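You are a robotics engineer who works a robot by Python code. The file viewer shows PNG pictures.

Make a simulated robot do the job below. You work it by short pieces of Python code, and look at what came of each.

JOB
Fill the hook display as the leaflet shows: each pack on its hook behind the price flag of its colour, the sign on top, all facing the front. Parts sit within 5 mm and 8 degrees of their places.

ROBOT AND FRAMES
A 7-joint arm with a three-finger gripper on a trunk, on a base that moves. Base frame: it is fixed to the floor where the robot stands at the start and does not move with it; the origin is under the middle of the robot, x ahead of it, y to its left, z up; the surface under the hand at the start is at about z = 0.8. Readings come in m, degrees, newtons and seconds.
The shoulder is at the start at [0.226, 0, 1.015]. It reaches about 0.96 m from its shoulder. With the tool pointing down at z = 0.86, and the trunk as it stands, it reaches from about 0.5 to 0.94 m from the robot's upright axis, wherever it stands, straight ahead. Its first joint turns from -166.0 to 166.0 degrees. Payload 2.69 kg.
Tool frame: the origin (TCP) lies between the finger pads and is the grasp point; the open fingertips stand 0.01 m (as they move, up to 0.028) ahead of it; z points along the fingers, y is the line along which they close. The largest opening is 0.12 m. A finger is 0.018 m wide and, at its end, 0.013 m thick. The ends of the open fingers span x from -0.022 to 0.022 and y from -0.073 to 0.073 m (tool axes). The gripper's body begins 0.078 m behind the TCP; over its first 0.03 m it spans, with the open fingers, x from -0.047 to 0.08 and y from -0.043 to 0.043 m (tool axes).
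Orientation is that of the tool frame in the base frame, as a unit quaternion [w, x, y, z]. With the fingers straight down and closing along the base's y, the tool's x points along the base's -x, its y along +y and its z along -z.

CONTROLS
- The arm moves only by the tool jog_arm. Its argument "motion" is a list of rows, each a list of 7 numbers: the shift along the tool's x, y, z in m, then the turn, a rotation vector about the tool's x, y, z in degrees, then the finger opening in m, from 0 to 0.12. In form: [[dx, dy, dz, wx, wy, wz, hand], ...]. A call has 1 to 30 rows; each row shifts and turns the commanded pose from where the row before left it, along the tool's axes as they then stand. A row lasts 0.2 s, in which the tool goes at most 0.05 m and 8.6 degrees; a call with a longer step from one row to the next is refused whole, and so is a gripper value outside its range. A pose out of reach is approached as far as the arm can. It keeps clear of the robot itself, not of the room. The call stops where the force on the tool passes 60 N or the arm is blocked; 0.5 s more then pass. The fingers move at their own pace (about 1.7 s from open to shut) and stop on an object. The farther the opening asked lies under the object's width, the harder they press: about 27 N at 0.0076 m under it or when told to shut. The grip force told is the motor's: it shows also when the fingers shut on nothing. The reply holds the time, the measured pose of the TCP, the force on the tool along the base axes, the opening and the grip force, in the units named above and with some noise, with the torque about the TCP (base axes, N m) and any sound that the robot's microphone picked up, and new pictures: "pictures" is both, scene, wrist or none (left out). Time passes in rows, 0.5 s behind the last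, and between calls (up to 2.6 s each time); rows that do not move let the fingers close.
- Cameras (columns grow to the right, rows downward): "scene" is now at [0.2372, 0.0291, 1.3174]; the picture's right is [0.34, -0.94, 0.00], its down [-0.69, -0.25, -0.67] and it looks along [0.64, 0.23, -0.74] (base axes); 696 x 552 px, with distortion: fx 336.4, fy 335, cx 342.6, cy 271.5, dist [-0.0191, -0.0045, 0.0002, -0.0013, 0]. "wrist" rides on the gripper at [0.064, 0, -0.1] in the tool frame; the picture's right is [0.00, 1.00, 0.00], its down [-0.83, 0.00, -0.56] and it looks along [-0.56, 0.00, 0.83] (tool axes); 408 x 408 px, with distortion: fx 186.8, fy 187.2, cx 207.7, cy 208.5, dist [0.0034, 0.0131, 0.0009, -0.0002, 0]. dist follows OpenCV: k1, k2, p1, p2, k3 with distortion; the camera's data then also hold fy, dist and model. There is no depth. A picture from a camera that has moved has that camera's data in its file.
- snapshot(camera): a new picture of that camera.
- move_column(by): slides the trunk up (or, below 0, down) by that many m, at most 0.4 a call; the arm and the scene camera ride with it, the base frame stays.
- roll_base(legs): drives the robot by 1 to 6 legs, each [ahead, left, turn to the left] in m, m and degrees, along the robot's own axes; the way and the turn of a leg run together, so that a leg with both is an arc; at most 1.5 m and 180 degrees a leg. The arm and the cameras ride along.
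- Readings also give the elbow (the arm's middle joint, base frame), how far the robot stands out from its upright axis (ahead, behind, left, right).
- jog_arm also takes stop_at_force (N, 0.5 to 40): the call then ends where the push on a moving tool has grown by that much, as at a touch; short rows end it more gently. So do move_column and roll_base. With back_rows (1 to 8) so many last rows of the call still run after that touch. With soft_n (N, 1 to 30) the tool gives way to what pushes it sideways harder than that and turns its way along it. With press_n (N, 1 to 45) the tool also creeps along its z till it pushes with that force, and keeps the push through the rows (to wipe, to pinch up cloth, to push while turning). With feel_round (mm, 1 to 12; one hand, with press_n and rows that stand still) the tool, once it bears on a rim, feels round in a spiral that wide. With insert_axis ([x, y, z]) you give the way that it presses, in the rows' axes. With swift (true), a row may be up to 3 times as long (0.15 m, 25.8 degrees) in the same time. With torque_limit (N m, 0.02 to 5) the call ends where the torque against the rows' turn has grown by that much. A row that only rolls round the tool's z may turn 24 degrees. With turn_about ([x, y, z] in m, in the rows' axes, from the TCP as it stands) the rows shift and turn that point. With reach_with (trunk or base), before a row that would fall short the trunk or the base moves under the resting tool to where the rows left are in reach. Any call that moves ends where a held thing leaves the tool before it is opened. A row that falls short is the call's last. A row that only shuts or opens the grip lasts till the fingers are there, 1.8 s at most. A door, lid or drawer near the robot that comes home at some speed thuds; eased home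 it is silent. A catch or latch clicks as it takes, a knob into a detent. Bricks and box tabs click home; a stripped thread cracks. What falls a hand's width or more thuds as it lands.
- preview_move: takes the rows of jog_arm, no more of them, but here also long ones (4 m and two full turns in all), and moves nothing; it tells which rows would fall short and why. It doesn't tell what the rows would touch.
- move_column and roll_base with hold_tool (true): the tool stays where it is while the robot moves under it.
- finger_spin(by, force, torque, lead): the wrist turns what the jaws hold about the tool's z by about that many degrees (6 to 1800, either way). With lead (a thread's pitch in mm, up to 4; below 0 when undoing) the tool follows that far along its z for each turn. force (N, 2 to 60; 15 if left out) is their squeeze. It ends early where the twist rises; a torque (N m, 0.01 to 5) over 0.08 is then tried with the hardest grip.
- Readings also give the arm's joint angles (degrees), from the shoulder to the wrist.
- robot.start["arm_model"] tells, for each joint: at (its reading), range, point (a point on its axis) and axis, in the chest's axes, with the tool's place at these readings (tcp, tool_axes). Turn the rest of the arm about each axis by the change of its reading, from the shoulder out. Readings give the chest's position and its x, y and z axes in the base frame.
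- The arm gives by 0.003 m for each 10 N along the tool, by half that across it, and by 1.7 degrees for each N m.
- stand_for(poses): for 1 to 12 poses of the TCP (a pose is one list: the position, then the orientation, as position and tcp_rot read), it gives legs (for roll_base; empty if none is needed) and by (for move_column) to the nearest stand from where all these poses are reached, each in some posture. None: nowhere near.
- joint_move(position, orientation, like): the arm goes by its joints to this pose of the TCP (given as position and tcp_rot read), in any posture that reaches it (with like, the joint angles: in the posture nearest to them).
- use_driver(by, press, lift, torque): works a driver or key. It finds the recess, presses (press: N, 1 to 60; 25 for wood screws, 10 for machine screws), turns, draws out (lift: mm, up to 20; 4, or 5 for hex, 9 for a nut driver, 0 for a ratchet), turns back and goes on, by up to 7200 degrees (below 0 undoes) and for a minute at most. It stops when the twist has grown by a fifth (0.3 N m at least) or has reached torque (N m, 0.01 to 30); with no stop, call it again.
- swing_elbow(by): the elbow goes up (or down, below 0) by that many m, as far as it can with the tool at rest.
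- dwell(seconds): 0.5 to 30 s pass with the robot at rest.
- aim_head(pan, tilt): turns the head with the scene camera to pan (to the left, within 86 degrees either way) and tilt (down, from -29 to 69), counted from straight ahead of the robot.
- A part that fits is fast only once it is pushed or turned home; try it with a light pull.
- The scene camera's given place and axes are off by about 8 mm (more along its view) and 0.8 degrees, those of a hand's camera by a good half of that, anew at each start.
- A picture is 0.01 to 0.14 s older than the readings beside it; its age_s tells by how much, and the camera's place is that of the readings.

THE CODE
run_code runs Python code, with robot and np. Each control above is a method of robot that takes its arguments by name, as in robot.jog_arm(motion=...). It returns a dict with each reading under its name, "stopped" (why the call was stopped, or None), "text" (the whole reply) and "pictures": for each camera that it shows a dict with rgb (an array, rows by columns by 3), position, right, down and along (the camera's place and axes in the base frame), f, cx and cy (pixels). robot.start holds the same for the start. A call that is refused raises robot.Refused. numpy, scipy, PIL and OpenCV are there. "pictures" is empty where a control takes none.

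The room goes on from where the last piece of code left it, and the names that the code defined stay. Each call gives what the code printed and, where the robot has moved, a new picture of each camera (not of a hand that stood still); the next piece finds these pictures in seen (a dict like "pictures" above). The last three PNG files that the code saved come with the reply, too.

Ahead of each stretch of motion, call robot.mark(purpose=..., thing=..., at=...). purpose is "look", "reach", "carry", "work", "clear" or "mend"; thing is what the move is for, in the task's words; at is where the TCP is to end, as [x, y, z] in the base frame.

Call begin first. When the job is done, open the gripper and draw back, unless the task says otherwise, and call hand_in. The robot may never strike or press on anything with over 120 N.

Request:
begin()

```text
The code runs in /workdir/runs/start0.
t: 0.0
position: [0.6056, -0.2059, 0.999]
tcp_rot: [-0.001, 0.0, 1.0, 0.001]
wrist_force: [1.0, -0.4, -0.4]
moment: [0.0, 0.01, -0.01]
gripper_width: 0.1199
finger_force: 0.1
joint angles: [82.4, 99.8, -63.4, 107.3, -71.6, 111.7, -149.2]
elbow: [0.3033, -0.3435, 1.0888]
trunk travel left (down, up): [-0.592, 0.021]
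robot x, y, heading: [-0.0022, -0.0029, -0.1]
stands out: [0.655, 0.306, 0.306, 0.412]
chest position: [0.1259, 0.0001, 1.0147]
chest axes: [[1.0, 0.0, 0.0], [0.0, 1.0, 0.0], [0.0, 0.0, 1.0]]
head pan, tilt: [19.7, 47.6]
at 0 s; pictures: scene, wrist
```

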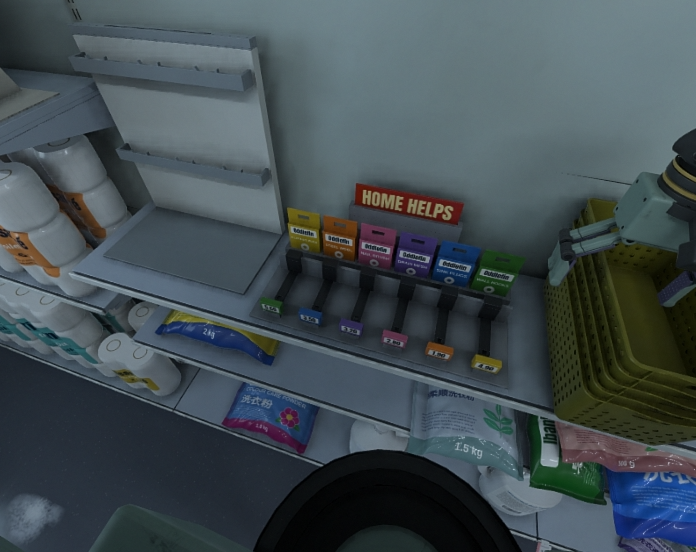

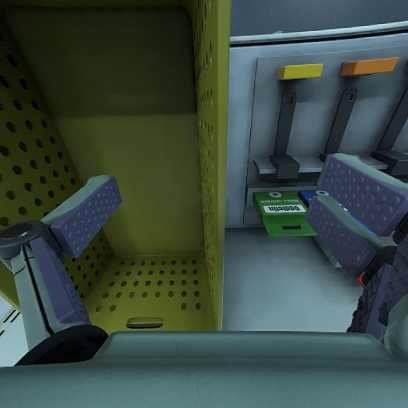

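```python
import cv2, numpy as np
from PIL import Image
print(robot.start.keys())
for k,v in robot.start.items():
    if k not in('pictures','text'): print(k,v)
for c,p in robot.start['pictures'].items():
    print(c,{k:v for k,v in p.items() if k!='rgb'})
def save(rgb,name,box=None,s=2,gain=1.0):
    im=rgb if box is None else rgb[box[1]:box[3],box[0]:box[2]]
    im=cv2.resize(im,None,fx=s,fy=s,interpolation=cv2.INTER_CUBIC)
    im=np.clip(im.astype(float)*gain,0,255).astype(np.uint8)
    Image.fromarray(im).save(name)
S0=robot.start['pictures']['scene'];W0=robot.start['pictures']['wrist']
save(S0['rgb'],'a.png',(230,160,550,400),4,1.6)
save(S0['rgb'],'b.png',(0,0,320,320),4,1.6)
print([m for m in dir(robot) if not m.startswith('_')])
```

```text
dict_keys(['stopped', 'text', 't', 'position', 'tcp_rot', 'wrist_force', 'moment', 'gripper_width', 'finger_force', 'joint angles', 'elbow', 'trunk travel left (down, up)', 'robot x, y, heading', 'stands out', 'chest position', 'chest axes', 'head pan, tilt', 'pictures', 'arm_model'])
stopped None
t 0.0
position [0.6056, -0.2059, 0.999]
tcp_rot [-0.001, 0.0, 1.0, 0.001]
wrist_force [1.0, -0.4, -0.4]
moment [0.0, 0.01, -0.01]
gripper_width 0.1199
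finger_force 0.1
joint angles [82.4, 99.8, -63.4, 107.3, -71.6, 111.7, -149.2]
elbow [0.3033, -0.3435, 1.0888]
trunk travel left (down, up) [-0.592, 0.021]
robot x, y, heading [-0.0022, -0.0029, -0.1]
stands out [0.655, 0.306, 0.306, 0.412]
chest position [0.1259, 0.0001, 1.0147]
chest axes [[1.0, 0.0, 0.0], [0.0, 1.0, 0.0], [0.0, 0.0, 1.0]]
head pan, tilt [19.7, 47.6]
arm_model {'at': [82.37, 99.79, -63.42, 107.28, -71.59, 111.71, -149.16], 'range': [[-164.0, 164.0], [-66.0, 124.0], [-147.0, 147.0], [2.0, 147.0], [-164.0, 164.0], [-115.0, 115.0], [-172.0, 172.0]], 'point': [[0.1, 0.0, 0.1], [0.1, 0.0, 0.0], [0.1141, -0.1055, 0.0184], [0.178, -0.3448, 0.0768], [0.2835, -0.3209, 0.1298], [0.4788, -0.2045, 0.2205], [0.4789, -0.2045, 0.1505]], 'axis': [[0.0, 0.0, -1.0], [-0.9912, -0.1327, 0.0], [0.1308, -0.9767, 0.17], [-0.4636, 0.0913, 0.8813], [0.7979, 0.4755, 0.3705], [-0.5119, 0.8591, 0.0], [0.0005, 0.0003, -1.0]], 'slides': [False, False, False, False, False, False, False], 'tcp': [0.479, -0.2044, -0.0149], 'tool_axes': [[-1.0, 0.0009, -0.0005], [0.0009, 1.0, 0.0003], [0.0005, 0.0003, -1.0]]}
scene {'position': array([0.2372, 0.0291, 1.3174]), 'right': array([ 0.3372, -0.9414,  0.    ]), 'down': array([-0.695 , -0.249 , -0.6745]), 'along': array([ 0.635 ,  0.2275, -0.7383]), 'f': 336.4, 'cx': 342.6, 'cy': 271.5, 'fy': 335.0, 'dist': array([-0.0191, -0.0045,  0.0002, -0.0013,  0.    ]), 'model': 'radial', 'age_s': 0.086}
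wrist {'position': array([ 0.5401, -0.2047,  1.0997]), 'right': array([-1.7e-03,  1.0e+00, -8.0e-04]), 'down': array([0.8312, 0.0018, 0.5559]), 'along': array([ 5.559e-01,  3.000e-04, -8.312e-01]), 'f': 186.8, 'cx': 207.7, 'cy': 208.5, 'fy': 187.2, 'dist': array([ 0.0034,  0.0131,  0.0009, -0.0002,  0.    ]), 'model': 'radial', 'age_s': 0.095}
['Refused', 'start']
at 0 s; pictures: a.png, b.png
```

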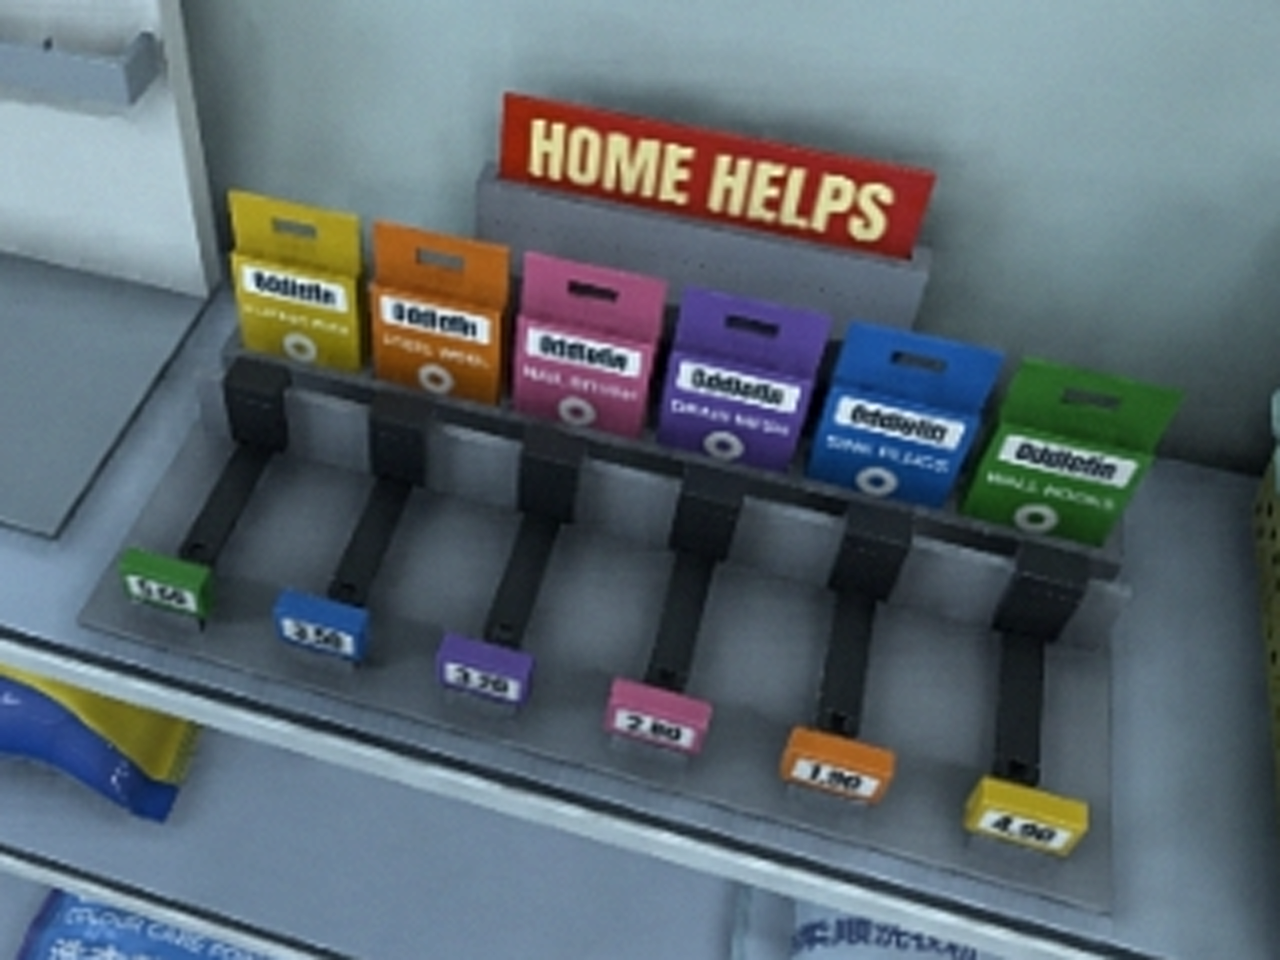

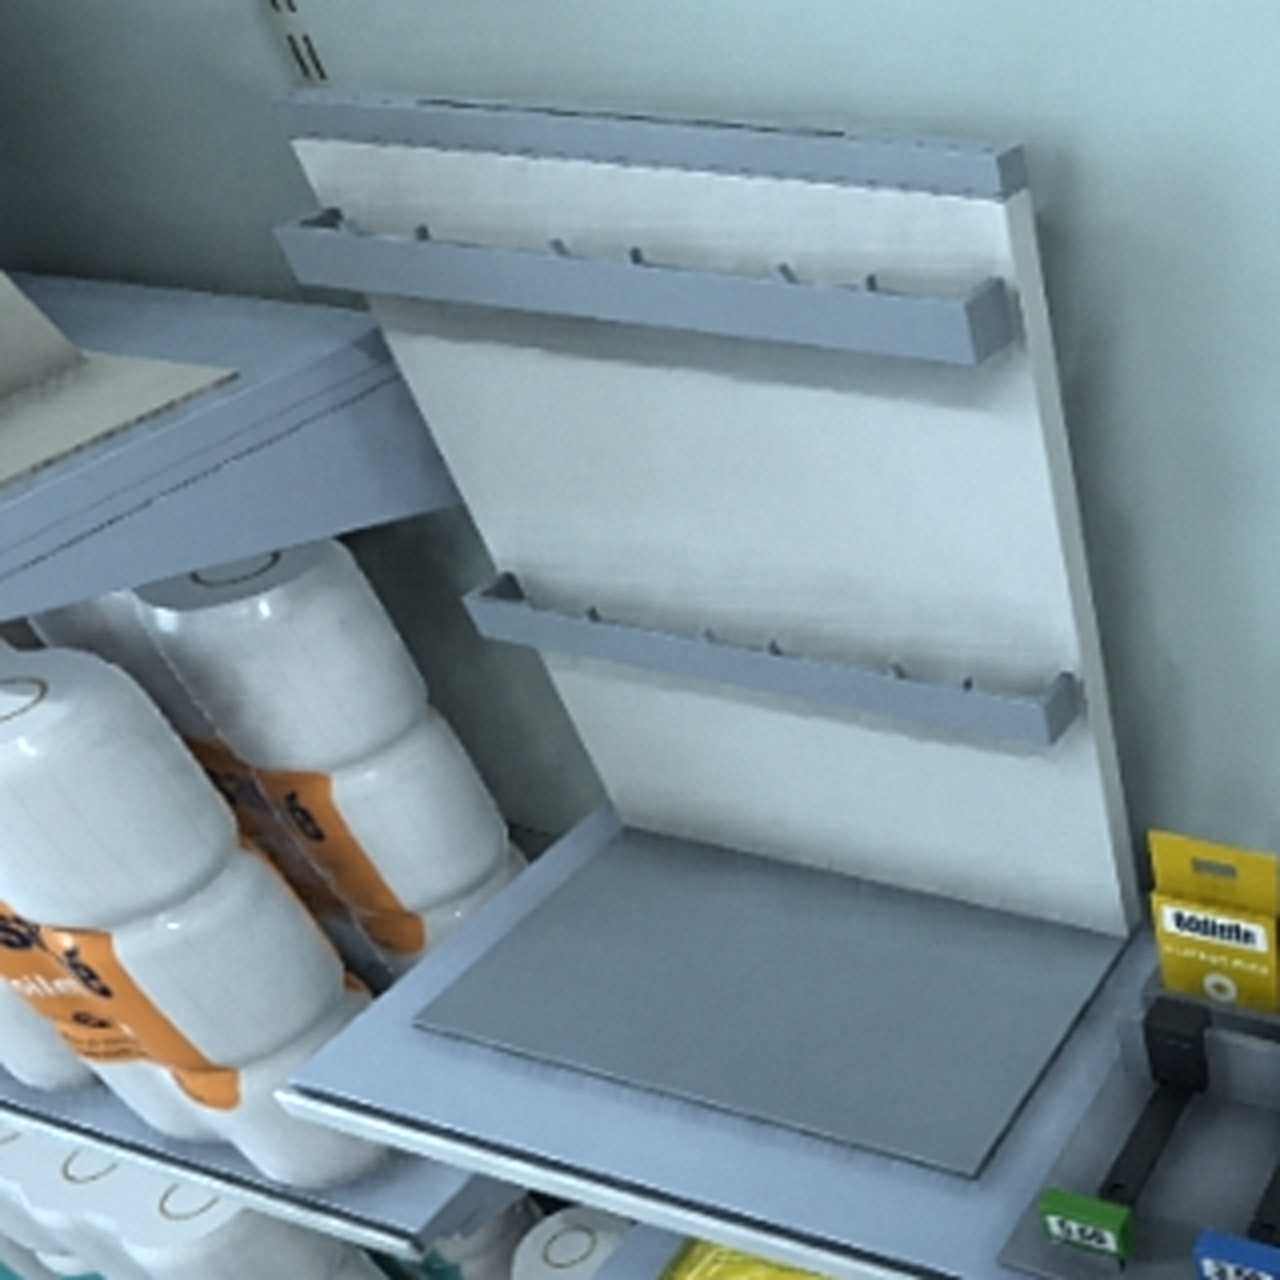

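```python
robot.mark(purpose="look",thing="leaflet",at=[0.6056,-0.2059,0.999])
r=robot.aim_head(pan=58,tilt=22)
print(r['text'])
S1=r['pictures']['scene']
save(S1['rgb'],'a.png',None,2,1.5)
```

```text
t: 1.4
position: [0.6055, -0.2059, 0.999]
tcp_rot: [-0.001, 0.0, 1.0, 0.001]
wrist_force: [-0.5, -0.2, 1.2]
moment: [0.04, 0.0, 0.01]
gripper_width: 0.1199
finger_force: 0.1
joint angles: [82.4, 99.8, -63.4, 107.3, -71.6, 111.7, -149.2]
elbow: [0.3033, -0.3435, 1.0888]
trunk travel left (down, up): [-0.592, 0.021]
robot x, y, heading: [-0.0022, -0.0029, -0.1]
stands out: [0.655, 0.306, 0.306, 0.412]
chest position: [0.1259, 0.0001, 1.0147]
chest axes: [[1.0, 0.0, 0.0], [0.0, 1.0, 0.0], [0.0, 0.0, 1.0]]
head pan, tilt: [58.0, 21.9]
at 1 s; pictures: scene, wrist, a.png
```

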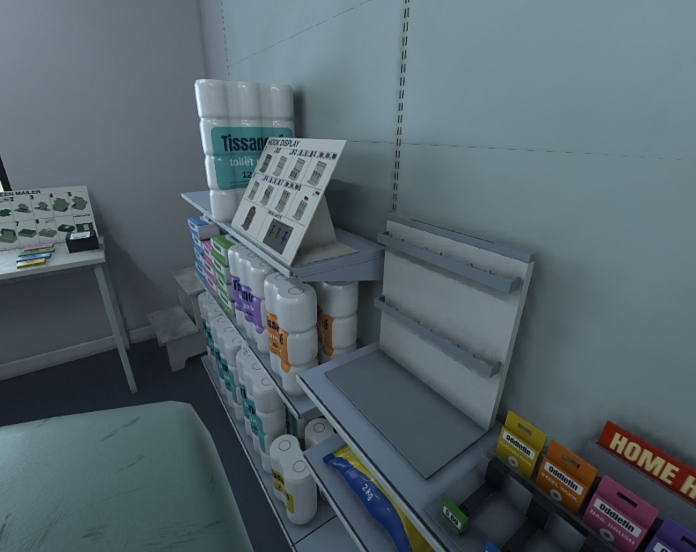

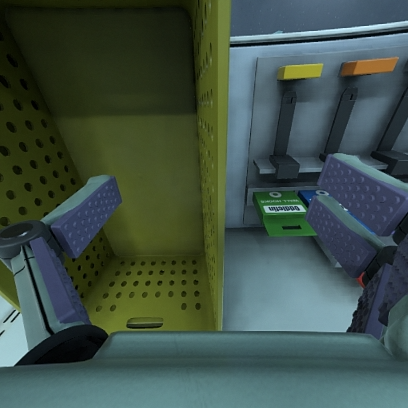

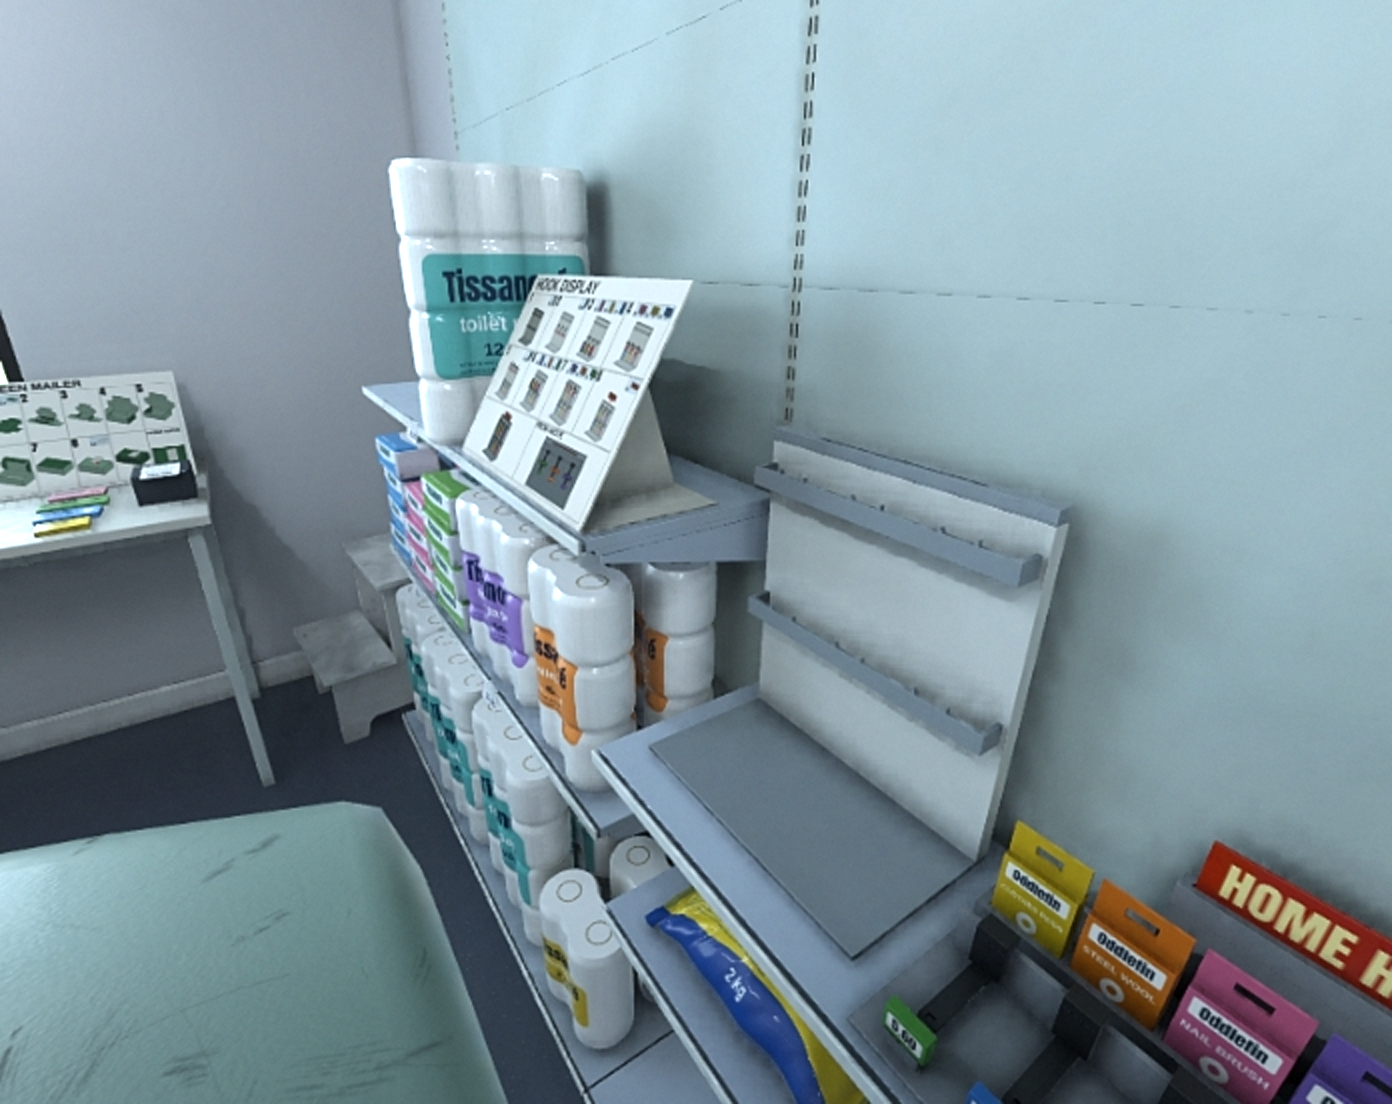

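```python
def snap(cam='scene',n=1):
    ps=[]
    for i in range(n):
        r=robot.snapshot(camera=cam); ps.append(r['pictures'][cam])
    p=dict(ps[-1]); p['rgb']=np.clip(np.mean([q['rgb'].astype(float) for q in ps],0)+.5,0,255).astype(np.uint8)
    for k in ('position','right','down','along'): p[k]=np.mean([q[k] for q in ps],0)
    return p
S1=snap('scene',6)
src=np.float32([[269,137.5],[346.5,140],[290.5,265.5],[231,225]])
dst=np.float32([[0,0],[1200,0],[1200,1000],[0,1000]])
H=cv2.getPerspectiveTransform(src,dst)
w=cv2.warpPerspective(S1['rgb'],H,(1200,1000),flags=cv2.INTER_CUBIC)
save(w,'a.png',None,1,1.5)
def ray(p,uv):
    K=np.array([[p['f'],0,p['cx']],[0,p['fy'],p['cy']],[0,0,1]])
    n=cv2.undistortPoints(np.array(uv,float).reshape(-1,1,2),K,np.array(p['dist'])).reshape(-1,2)[0]
    d=n[0]*p['right']+n[1]*p['down']+p['along']
    return np.array(p['position']),d/np.linalg.norm(d)
def proj(p,X):
    X=np.atleast_2d(X)-p['position']
    c=np.stack([X@p['right'],X@p['down'],X@p['along']],1)
    K=np.array([[p['f'],0,p['cx']],[0,p['fy'],p['cy']],[0,0,1]])
    return cv2.projectPoints(c,np.zeros(3),np.zeros(3),K,np.array(p['dist']))[0].reshape(-1,2)
def hit(p,uv,ax,val):
    o,d=ray(p,uv); return o+d*(val-o[ax])/d[ax]
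np.set_printoptions(precision=4,suppress=True)
print({k:v for k,v in S1.items() if k!='rgb'})
for uv in [(104,256),(244,294),(281,234),(156,207),(250,316),(508,388),(70,273)]: print(uv,hit(S0,uv,2,0.8))
for uv in [(290.5,265.5),(231,225)]: print(hit(S1,uv,0,0.5))
```

```text
{'position': array([0.2104, 0.0869, 1.3604]), 'right': array([ 0.8478, -0.5303,  0.    ]), 'down': array([-0.1981, -0.3168, -0.9276]), 'along': array([ 0.4919,  0.7864, -0.3736]), 'f': 336.4, 'cx': 342.6, 'cy': 271.5, 'fy': 335.0, 'dist': array([-0.0191, -0.0045,  0.0002, -0.0013,  0.    ]), 'model': 'radial', 'age_s': 0.074}
(104, 256) [0.5493 0.6971 0.8   ]
(244, 294) [0.5603 0.3505 0.8   ]
(281, 234) [0.7455 0.3631 0.8   ]
(156, 207) [0.7325 0.7108 0.8   ]
(250, 316) [0.5182 0.3126 0.8   ]
(508, 388) [ 0.5337 -0.1446  0.8   ]
(70, 273) [0.4853 0.7259 0.8   ]
[0.5    0.7821 1.0765]
[0.5    1.3125 1.0626]
at 1 s; pictures: a.png
```

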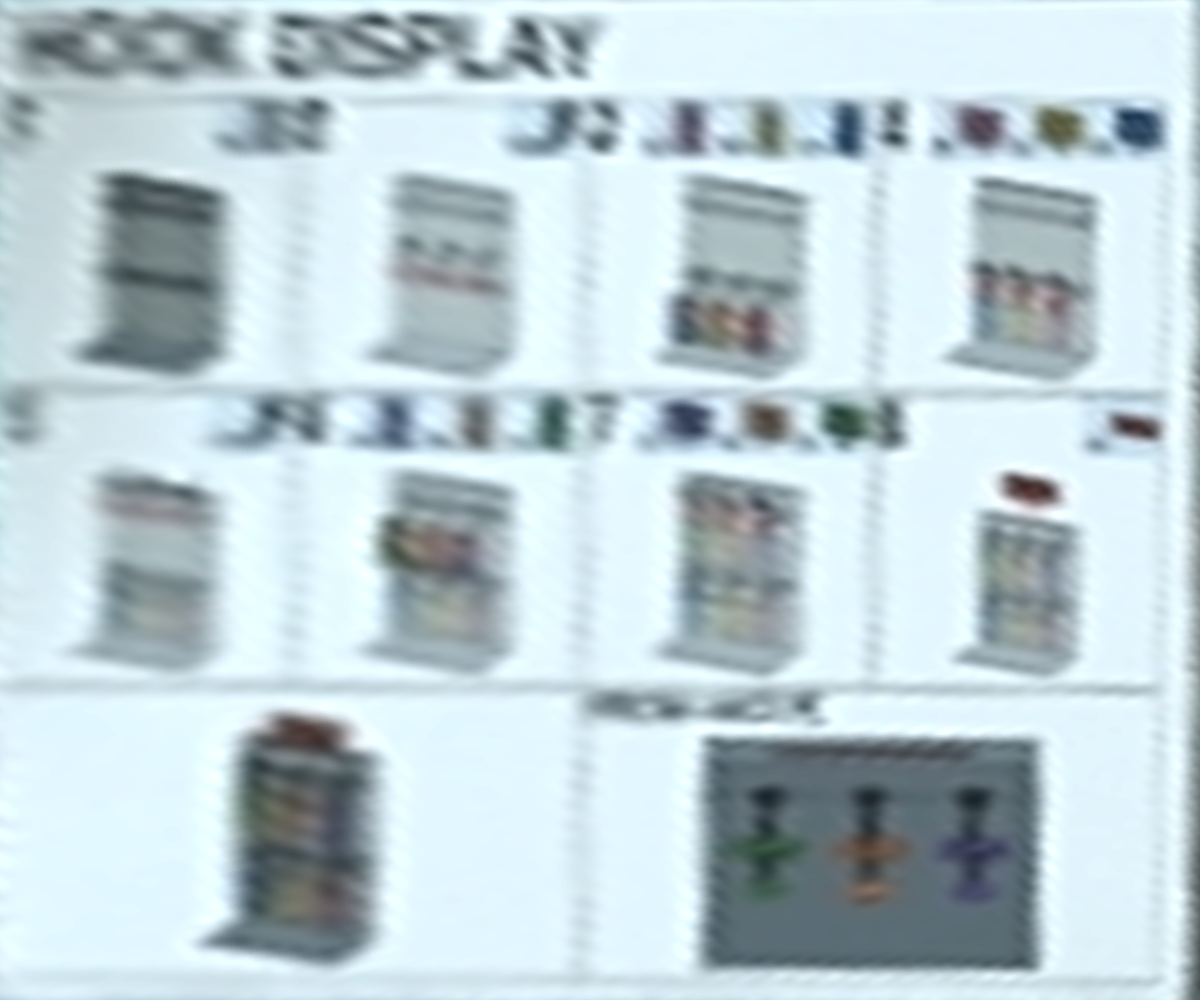

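```python
save(S0['rgb'],'a.png',(500,120,696,460),4,1.8)
save(W0['rgb'],'b.png',(190,0,408,280),5,1.6)
for uv in [(590,200),(570,232),(600,330),(612,385),(556,420)]: print(uv,hit(S0,uv,1,-0.19))
```

```text
(590, 200) [ 0.7756 -0.19    1.0103]
(570, 232) [ 0.7737 -0.19    0.9455]
(600, 330) [ 0.5459 -0.19    0.9753]
(612, 385) [ 0.471  -0.19    0.9789]
(556, 420) [ 0.4778 -0.19    0.8531]
at 1 s; pictures: a.png, b.png
```

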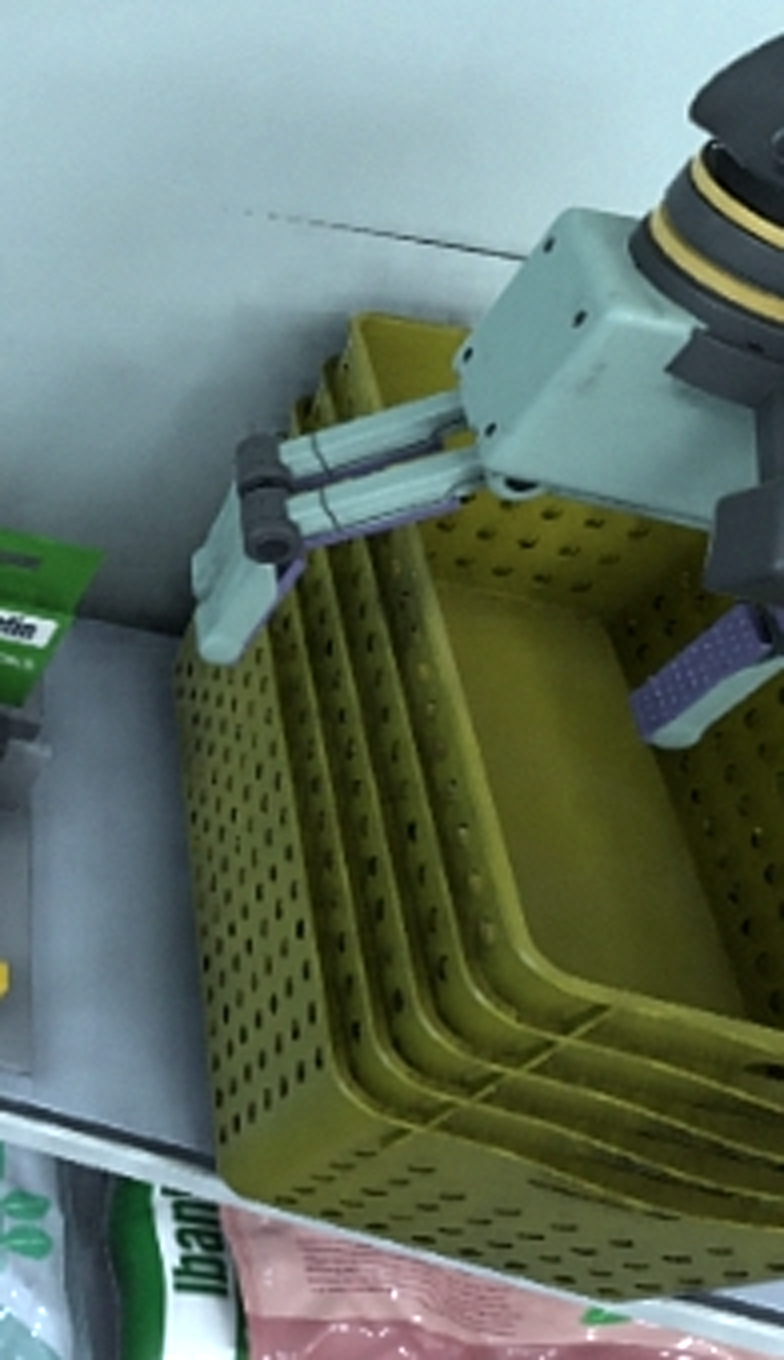

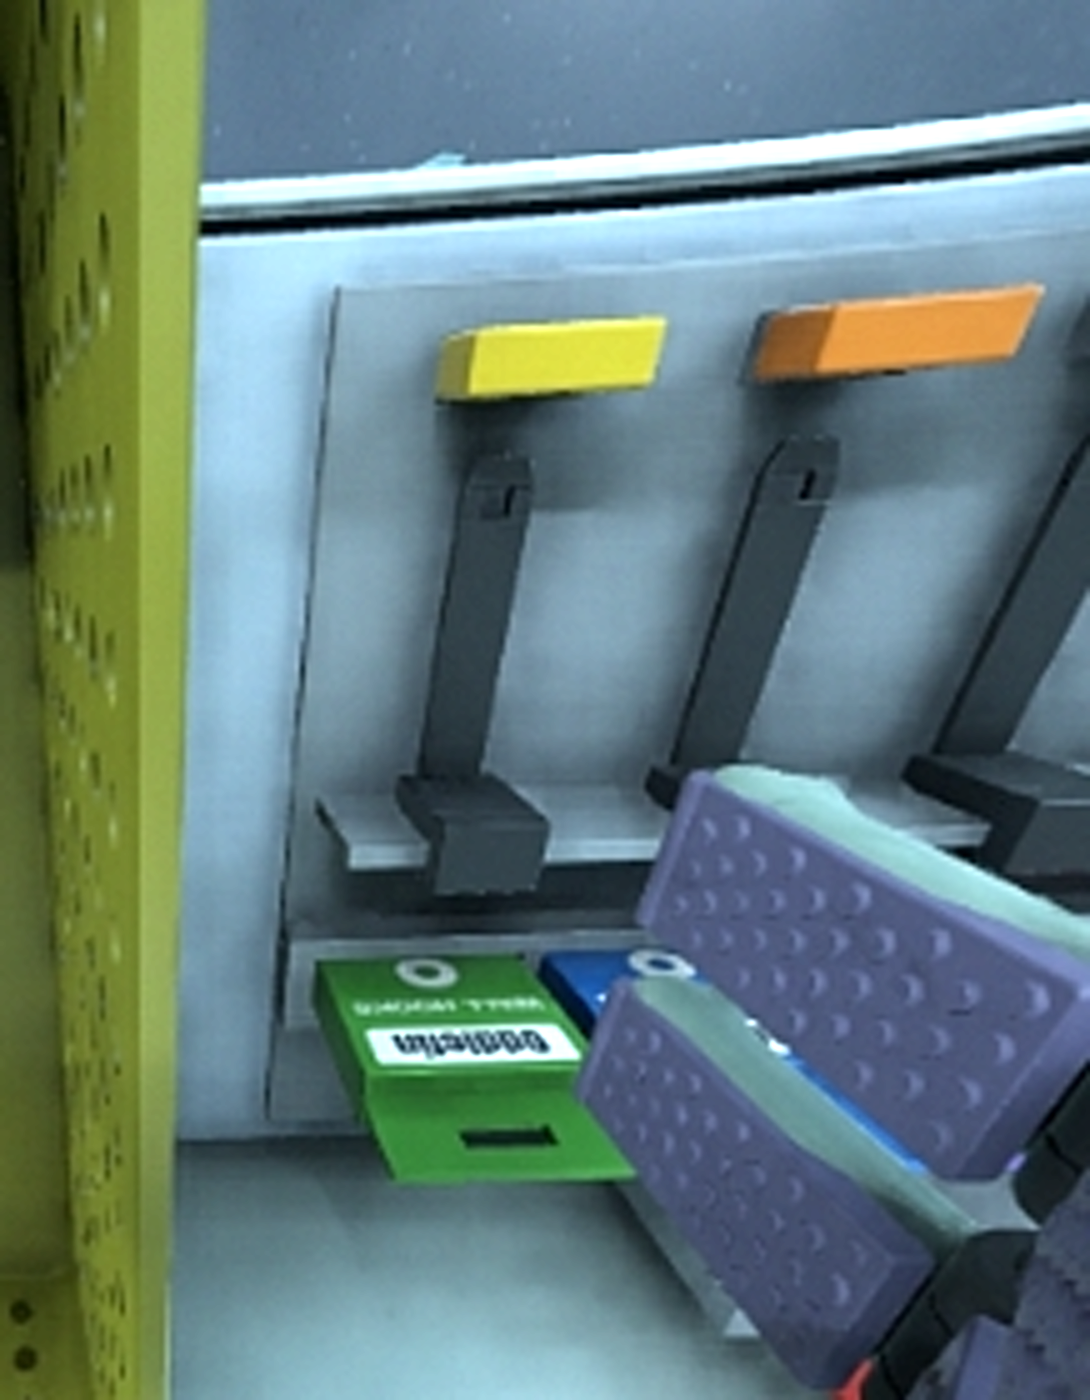

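```python
from scipy.spatial.transform import Rotation as Rot, Slerp
from scipy.optimize import least_squares
AM=robot.start['arm_model']
def q2R(q): return Rot.from_quat([q[1],q[2],q[3],q[0]]).as_matrix()
def R2q(R):
    q=Rot.from_matrix(R).as_quat(); return [float(q[3]),float(q[0]),float(q[1]),float(q[2])]
def Rx(a): return Rot.from_euler('x',a,degrees=True).as_matrix()
def Ry(a): return Rot.from_euler('y',a,degrees=True).as_matrix()
def Rz(a): return Rot.from_euler('z',a,degrees=True).as_matrix()
RD=np.diag([-1.,1,-1])
ST={'r':r}
def upd(r):
    ST['r']=r; return r
def cur():
    r=ST['r']; return np.array(r['position']),q2R(r['tcp_rot'])
def brief(r=None):
    r=r or ST['r']
    print({k:r.get(k) for k in ['stopped','t','position','tcp_rot','wrist_force','moment','gripper_width','finger_force','joint angles','elbow','robot x, y, heading','chest position']})
    ex=[l for l in r['text'].split('\n') if l.split(':')[0] not in ('t','position','tcp_rot','wrist_force','moment','gripper_width','finger_force','joint angles','elbow','robot x, y, heading','chest position','chest axes','head pan, tilt','stands out','trunk travel left (down, up)')]
    if ex: print(ex)
def fk(q,full=False):
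    R=np.eye(3);t=np.zeros(3);pts=[]
    for i in range(7):
        a=np.array(AM['axis'][i]);a=a/np.linalg.norm(a);p=np.array(AM['point'][i])
        pts.append(R@p+t)
        Ri=Rot.from_rotvec(a*np.radians(q[i]-AM['at'][i])).as_matrix()
        t=t+R@(p-Ri@p);R=R@Ri
    P=R@np.array(AM['tcp'])+t;RT=R@np.array(AM['tool_axes']).T
    return (P,RT,pts) if full else (P,RT)
HAND={'w':0.12}
def mkrows(wps,p0=None,R0=None,w0=None,step=0.035,astep=7.5):
    # wps: list of (pos,R,hand[,step]); straight legs, hand ramps on the way
    if p0 is None: p0,R0=cur()
    w0=HAND['w'] if w0 is None else w0
    rows=[];p=p0.copy();R=R0.copy()
    for wp in wps:
        P,RR,w=wp[:3]; st=wp[3] if len(wp)>3 else step
        P=np.array(P,float); RR=R if RR is None else RR; w=w0 if w is None else w
        rv=Rot.from_matrix(R.T@RR).as_rotvec()
        n=int(max(1,np.ceil(np.linalg.norm(P-p)/st-1e-6),np.ceil(np.degrees(np.linalg.norm(rv))/astep)))
        d=(P-p)/n
        for i in range(n):
            rows.append([float(x) for x in list(R.T@d)+list(np.degrees(rv/n))+[min(0.12,max(0,w))]])
            R=R@Rot.from_rotvec(rv/n).as_matrix()
        p=P;w0=w
    return rows
def go(wps,step=0.035,astep=7.5,still=0,show=True,**kw):
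    rows=mkrows(wps,step=step,astep=astep)
    rows+= [[0,0,0,0,0,0,rows[-1][6]]]*still
    for i in range(0,len(rows),30):
        r=upd(robot.jog_arm(motion=rows[i:i+30],**kw)); HAND['w']=rows[min(i+29,len(rows)-1)][6]
        if r['stopped']: break
    if show or r['stopped']: brief(r)
    return r
def pv(wps,**kw):
    r=robot.preview_move(motion=mkrows(wps,**kw)[:30]); print(r['text']); return r
P,R,pts=fk([0]*7,True);print(P,R,np.array(pts))
pv([([0.6056,-0.2059,1.04],RD,0.12),([0.62,-0.19,1.09],Ry(-25)@RD,0.12)])
```

```text
[ 0.1     0.0001 -0.9554] [[-1.     -0.      0.0001]
 [-0.      1.      0.0001]
 [-0.0001  0.0001 -1.    ]] [[ 0.1     0.      0.1   ]
 [ 0.1     0.      0.    ]
 [ 0.1    -0.     -0.108 ]
 [ 0.1353 -0.     -0.36  ]
 [ 0.1     0.     -0.4752]
 [ 0.1     0.     -0.72  ]
 [ 0.1     0.0001 -0.79  ]]
every row is in reach
at 1 s; pictures: scene, wrist
```

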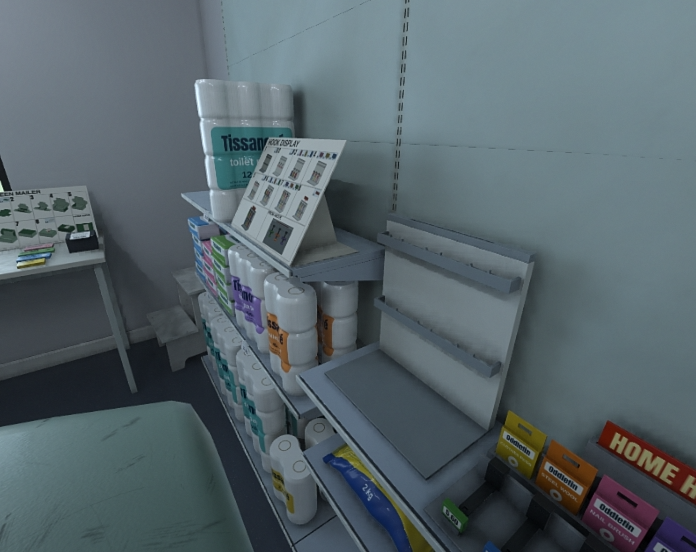

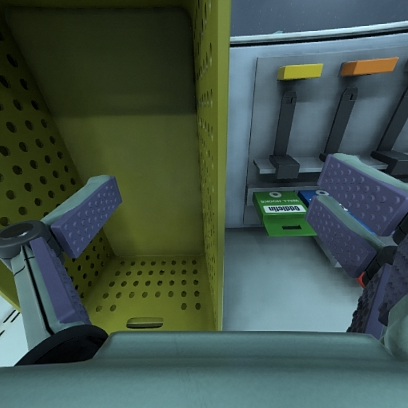

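```python
robot.mark(purpose="look",thing="leaflet",at=[0.60,0.53,1.09])
go([([0.6056,-0.2059,1.04],RD,0.12),([0.60,-0.2059,1.09],Ry(-25)@RD,0.12)])
r=upd(robot.roll_base(legs=[[0,0.74,0]]));brief()
S2=snap('scene',5);W2=snap('wrist',5)
save(S2['rgb'],'a.png',None,2,1.4)
```

```text
{'stopped': None, 't': 3.1, 'position': [0.6001, -0.2041, 1.091], 'tcp_rot': [0.217, 0.001, 0.976, -0.003], 'wrist_force': [0.1, 0.3, 0.0], 'moment': [-0.01, 0.0, 0.01], 'gripper_width': 0.1199, 'finger_force': 0.1, 'joint angles': [95.1, 103.8, -50.5, 114.8, -71.3, 96.0, -151.1], 'elbow': [0.2189, -0.3465, 1.1229], 'robot x, y, heading': [-0.0022, -0.0029, -0.1], 'chest position': [0.1259, -0.0005, 1.0137]}
["joints allow a turn about the tool's z of: [70.0, -20.0]"]
{'stopped': None, 't': 9.3, 'position': [0.5996, 0.5386, 1.0906], 'tcp_rot': [0.216, -0.004, 0.976, -0.001], 'wrist_force': [0.5, 0.2, 0.3], 'moment': [0.0, -0.02, 0.02], 'gripper_width': 0.1199, 'finger_force': 0.1, 'joint angles': [95.1, 103.8, -50.5, 114.8, -71.2, 96.1, -151.2], 'elbow': [0.2198, 0.3948, 1.1215], 'robot x, y, heading': [-0.0029, 0.7373, 0.4], 'chest position': [0.1233, 0.7404, 1.0125]}
at 9 s; pictures: scene, wrist, a.png
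```

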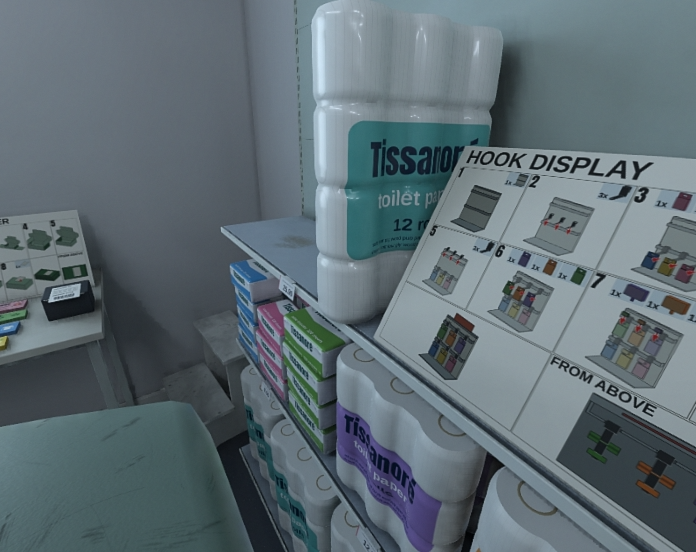

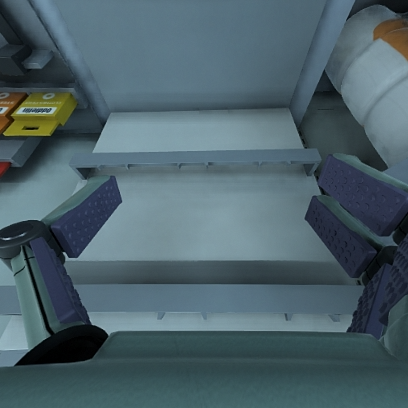

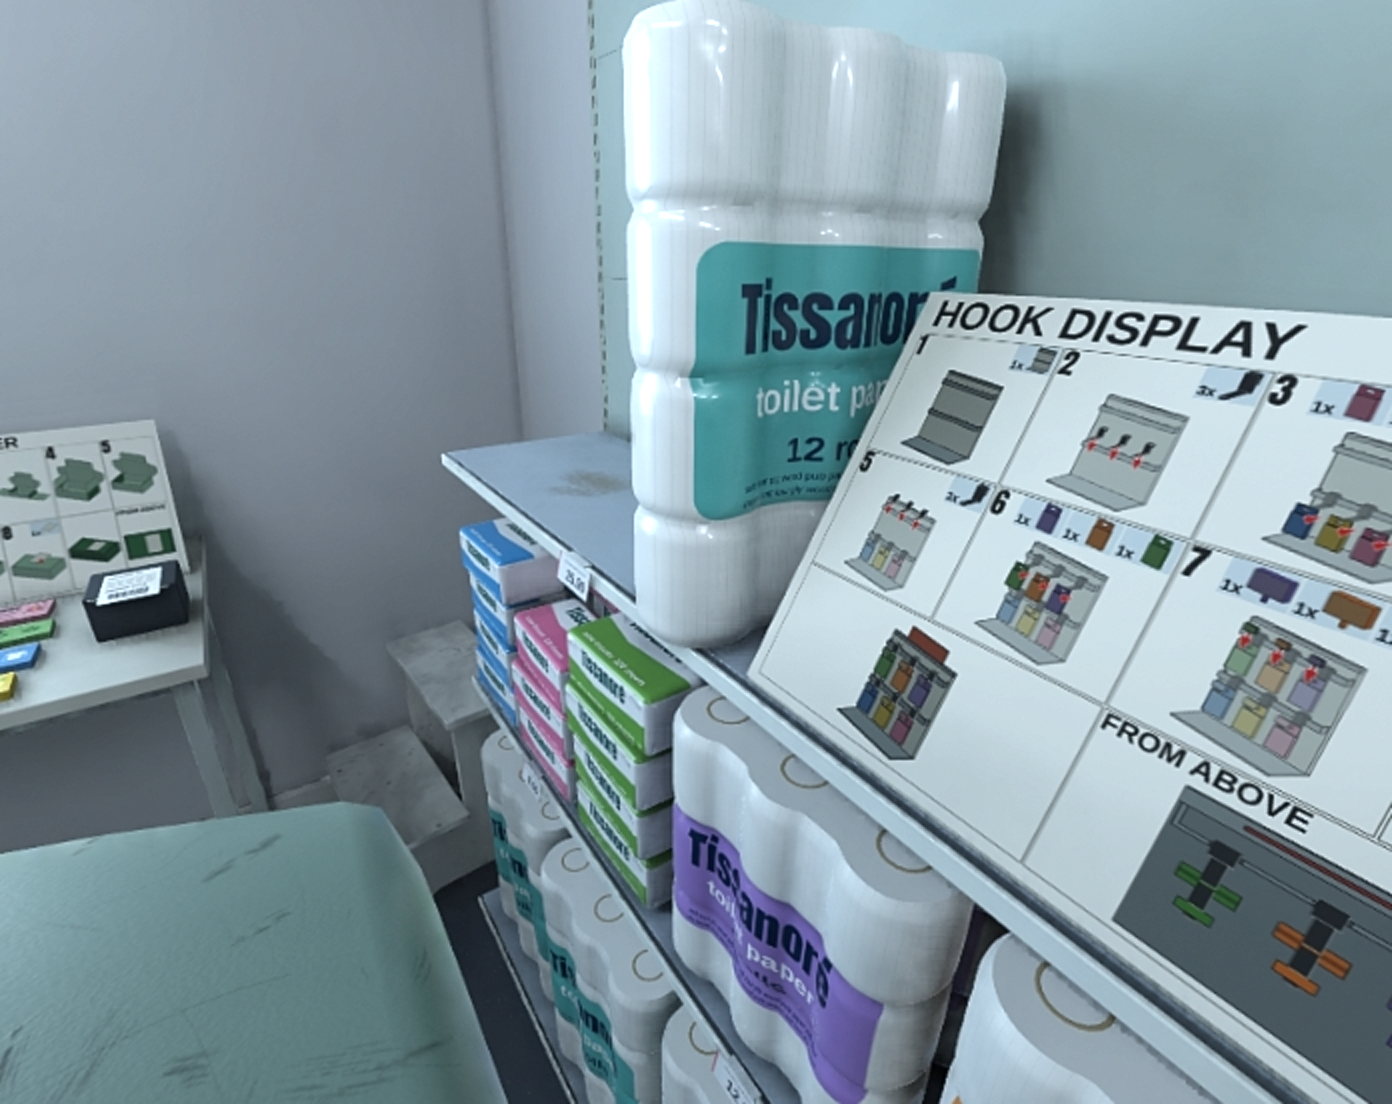

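```python
r=upd(robot.aim_head(pan=6,tilt=30))
S3=snap('scene',6)
save(S3['rgb'],'a.png',None,2,1.4)
save(S2['rgb'],'b.png',(400,150,696,400),5,1.4)
```

```text
at 11 s; pictures: scene, wrist, a.png, b.png
```

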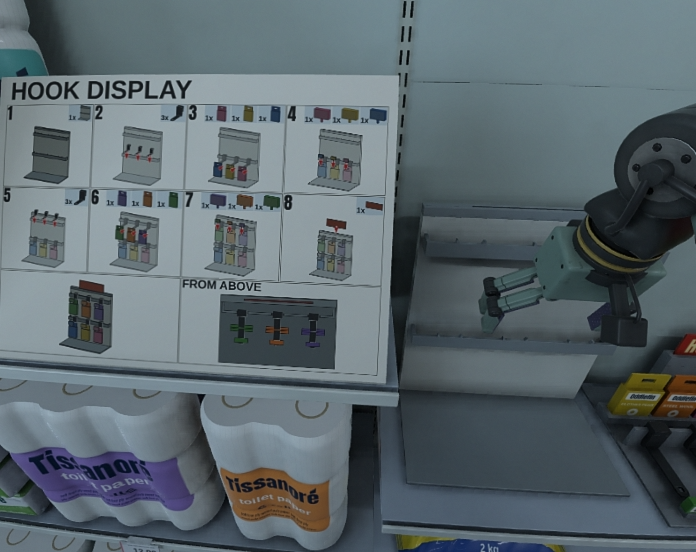

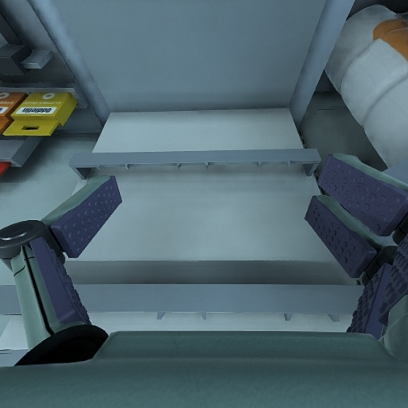

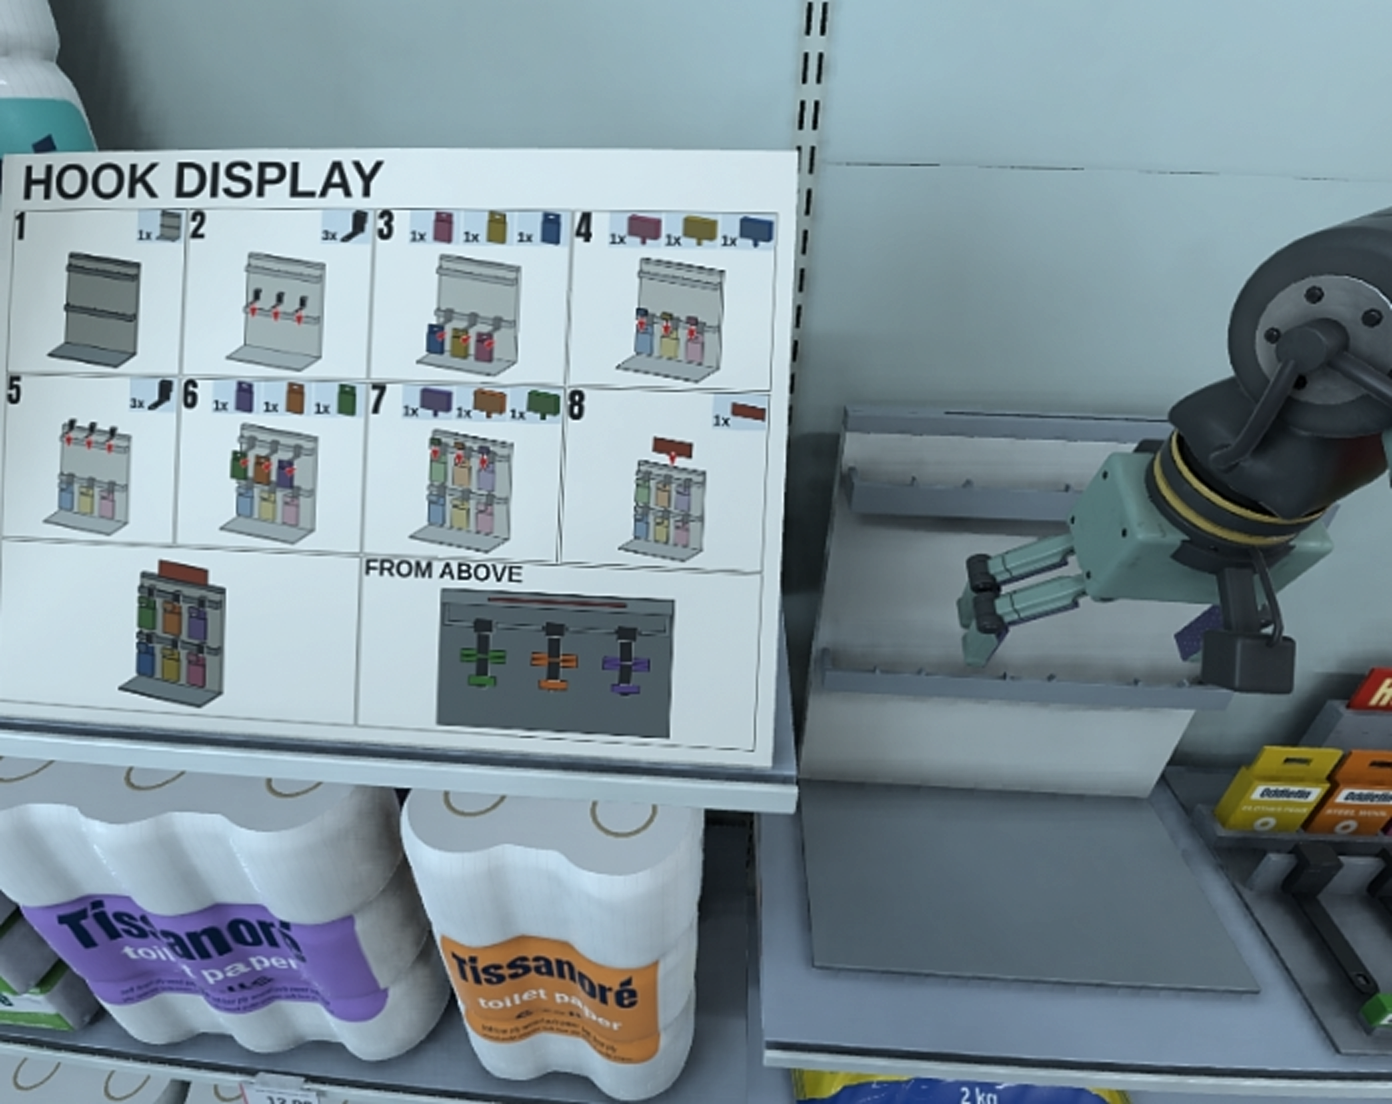

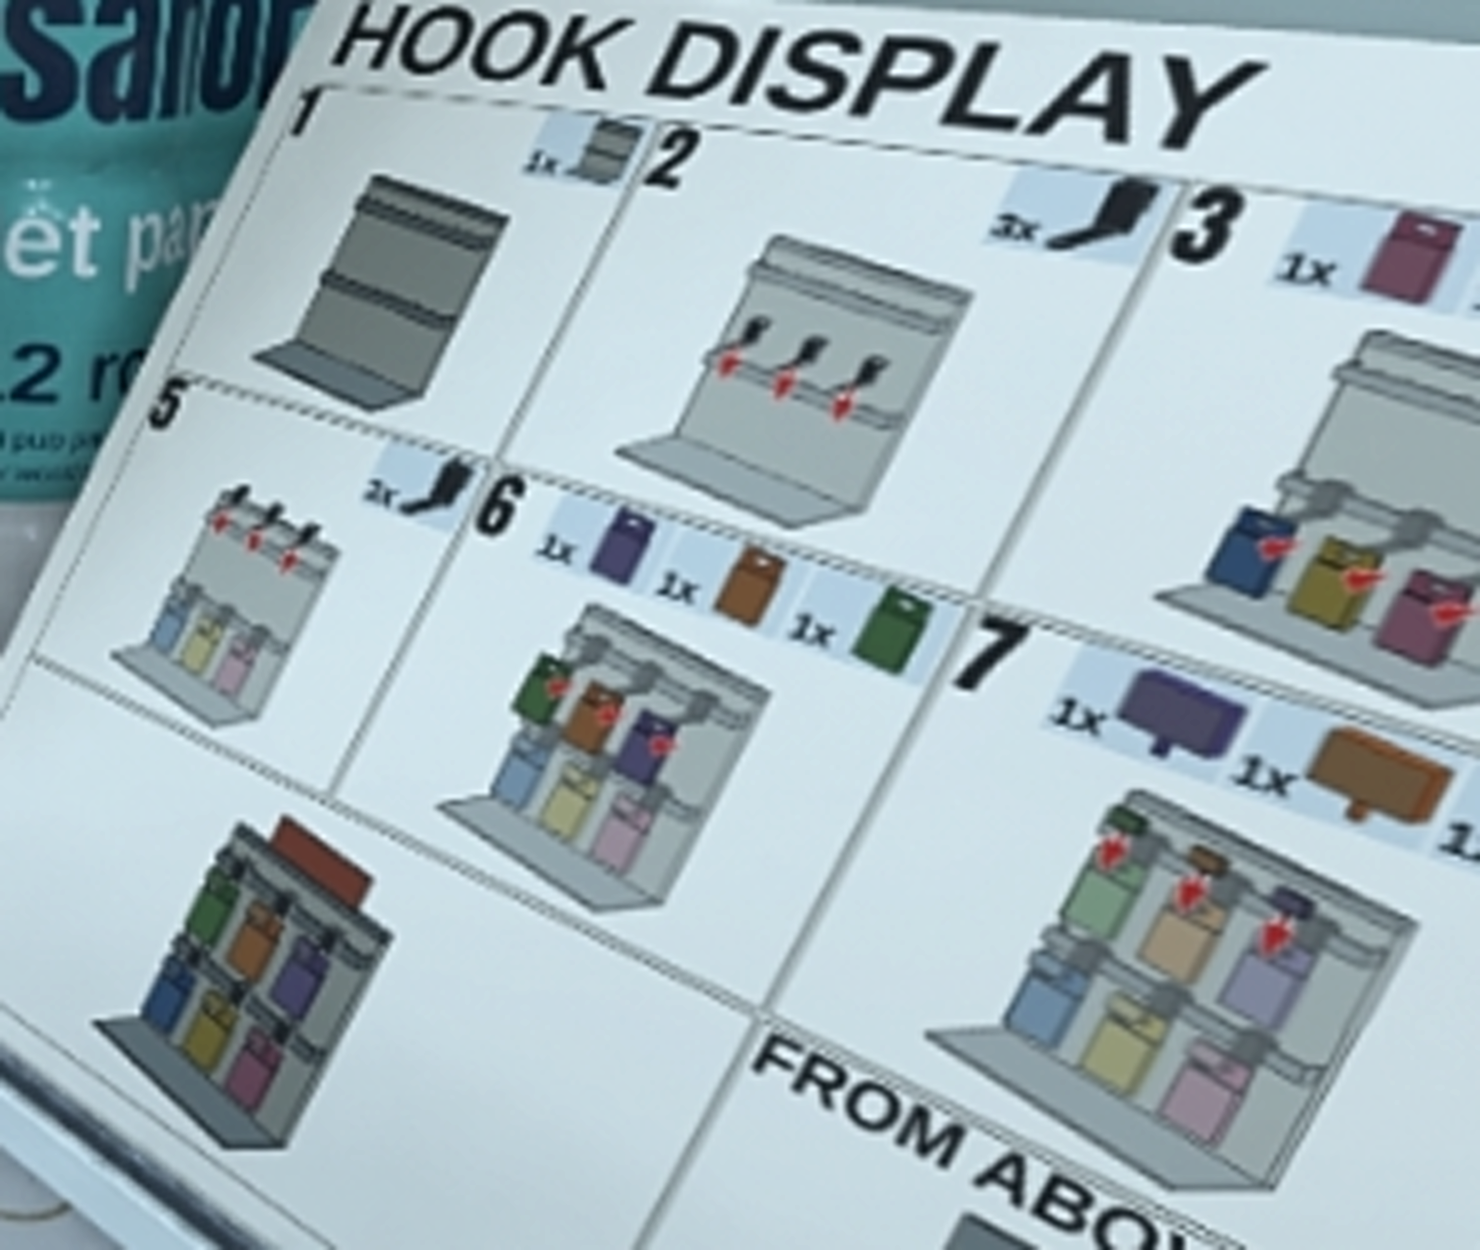

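```python
save(S3['rgb'],'a.png',(210,285,345,375),10,1.8)
save(S2['rgb'],'b.png',(550,385,696,530),9,1.8)
save(S3['rgb'],'c.png',(185,100,390,285),7,1.4)
```

```text
at 11 s; pictures: a.png, b.png, c.png
```

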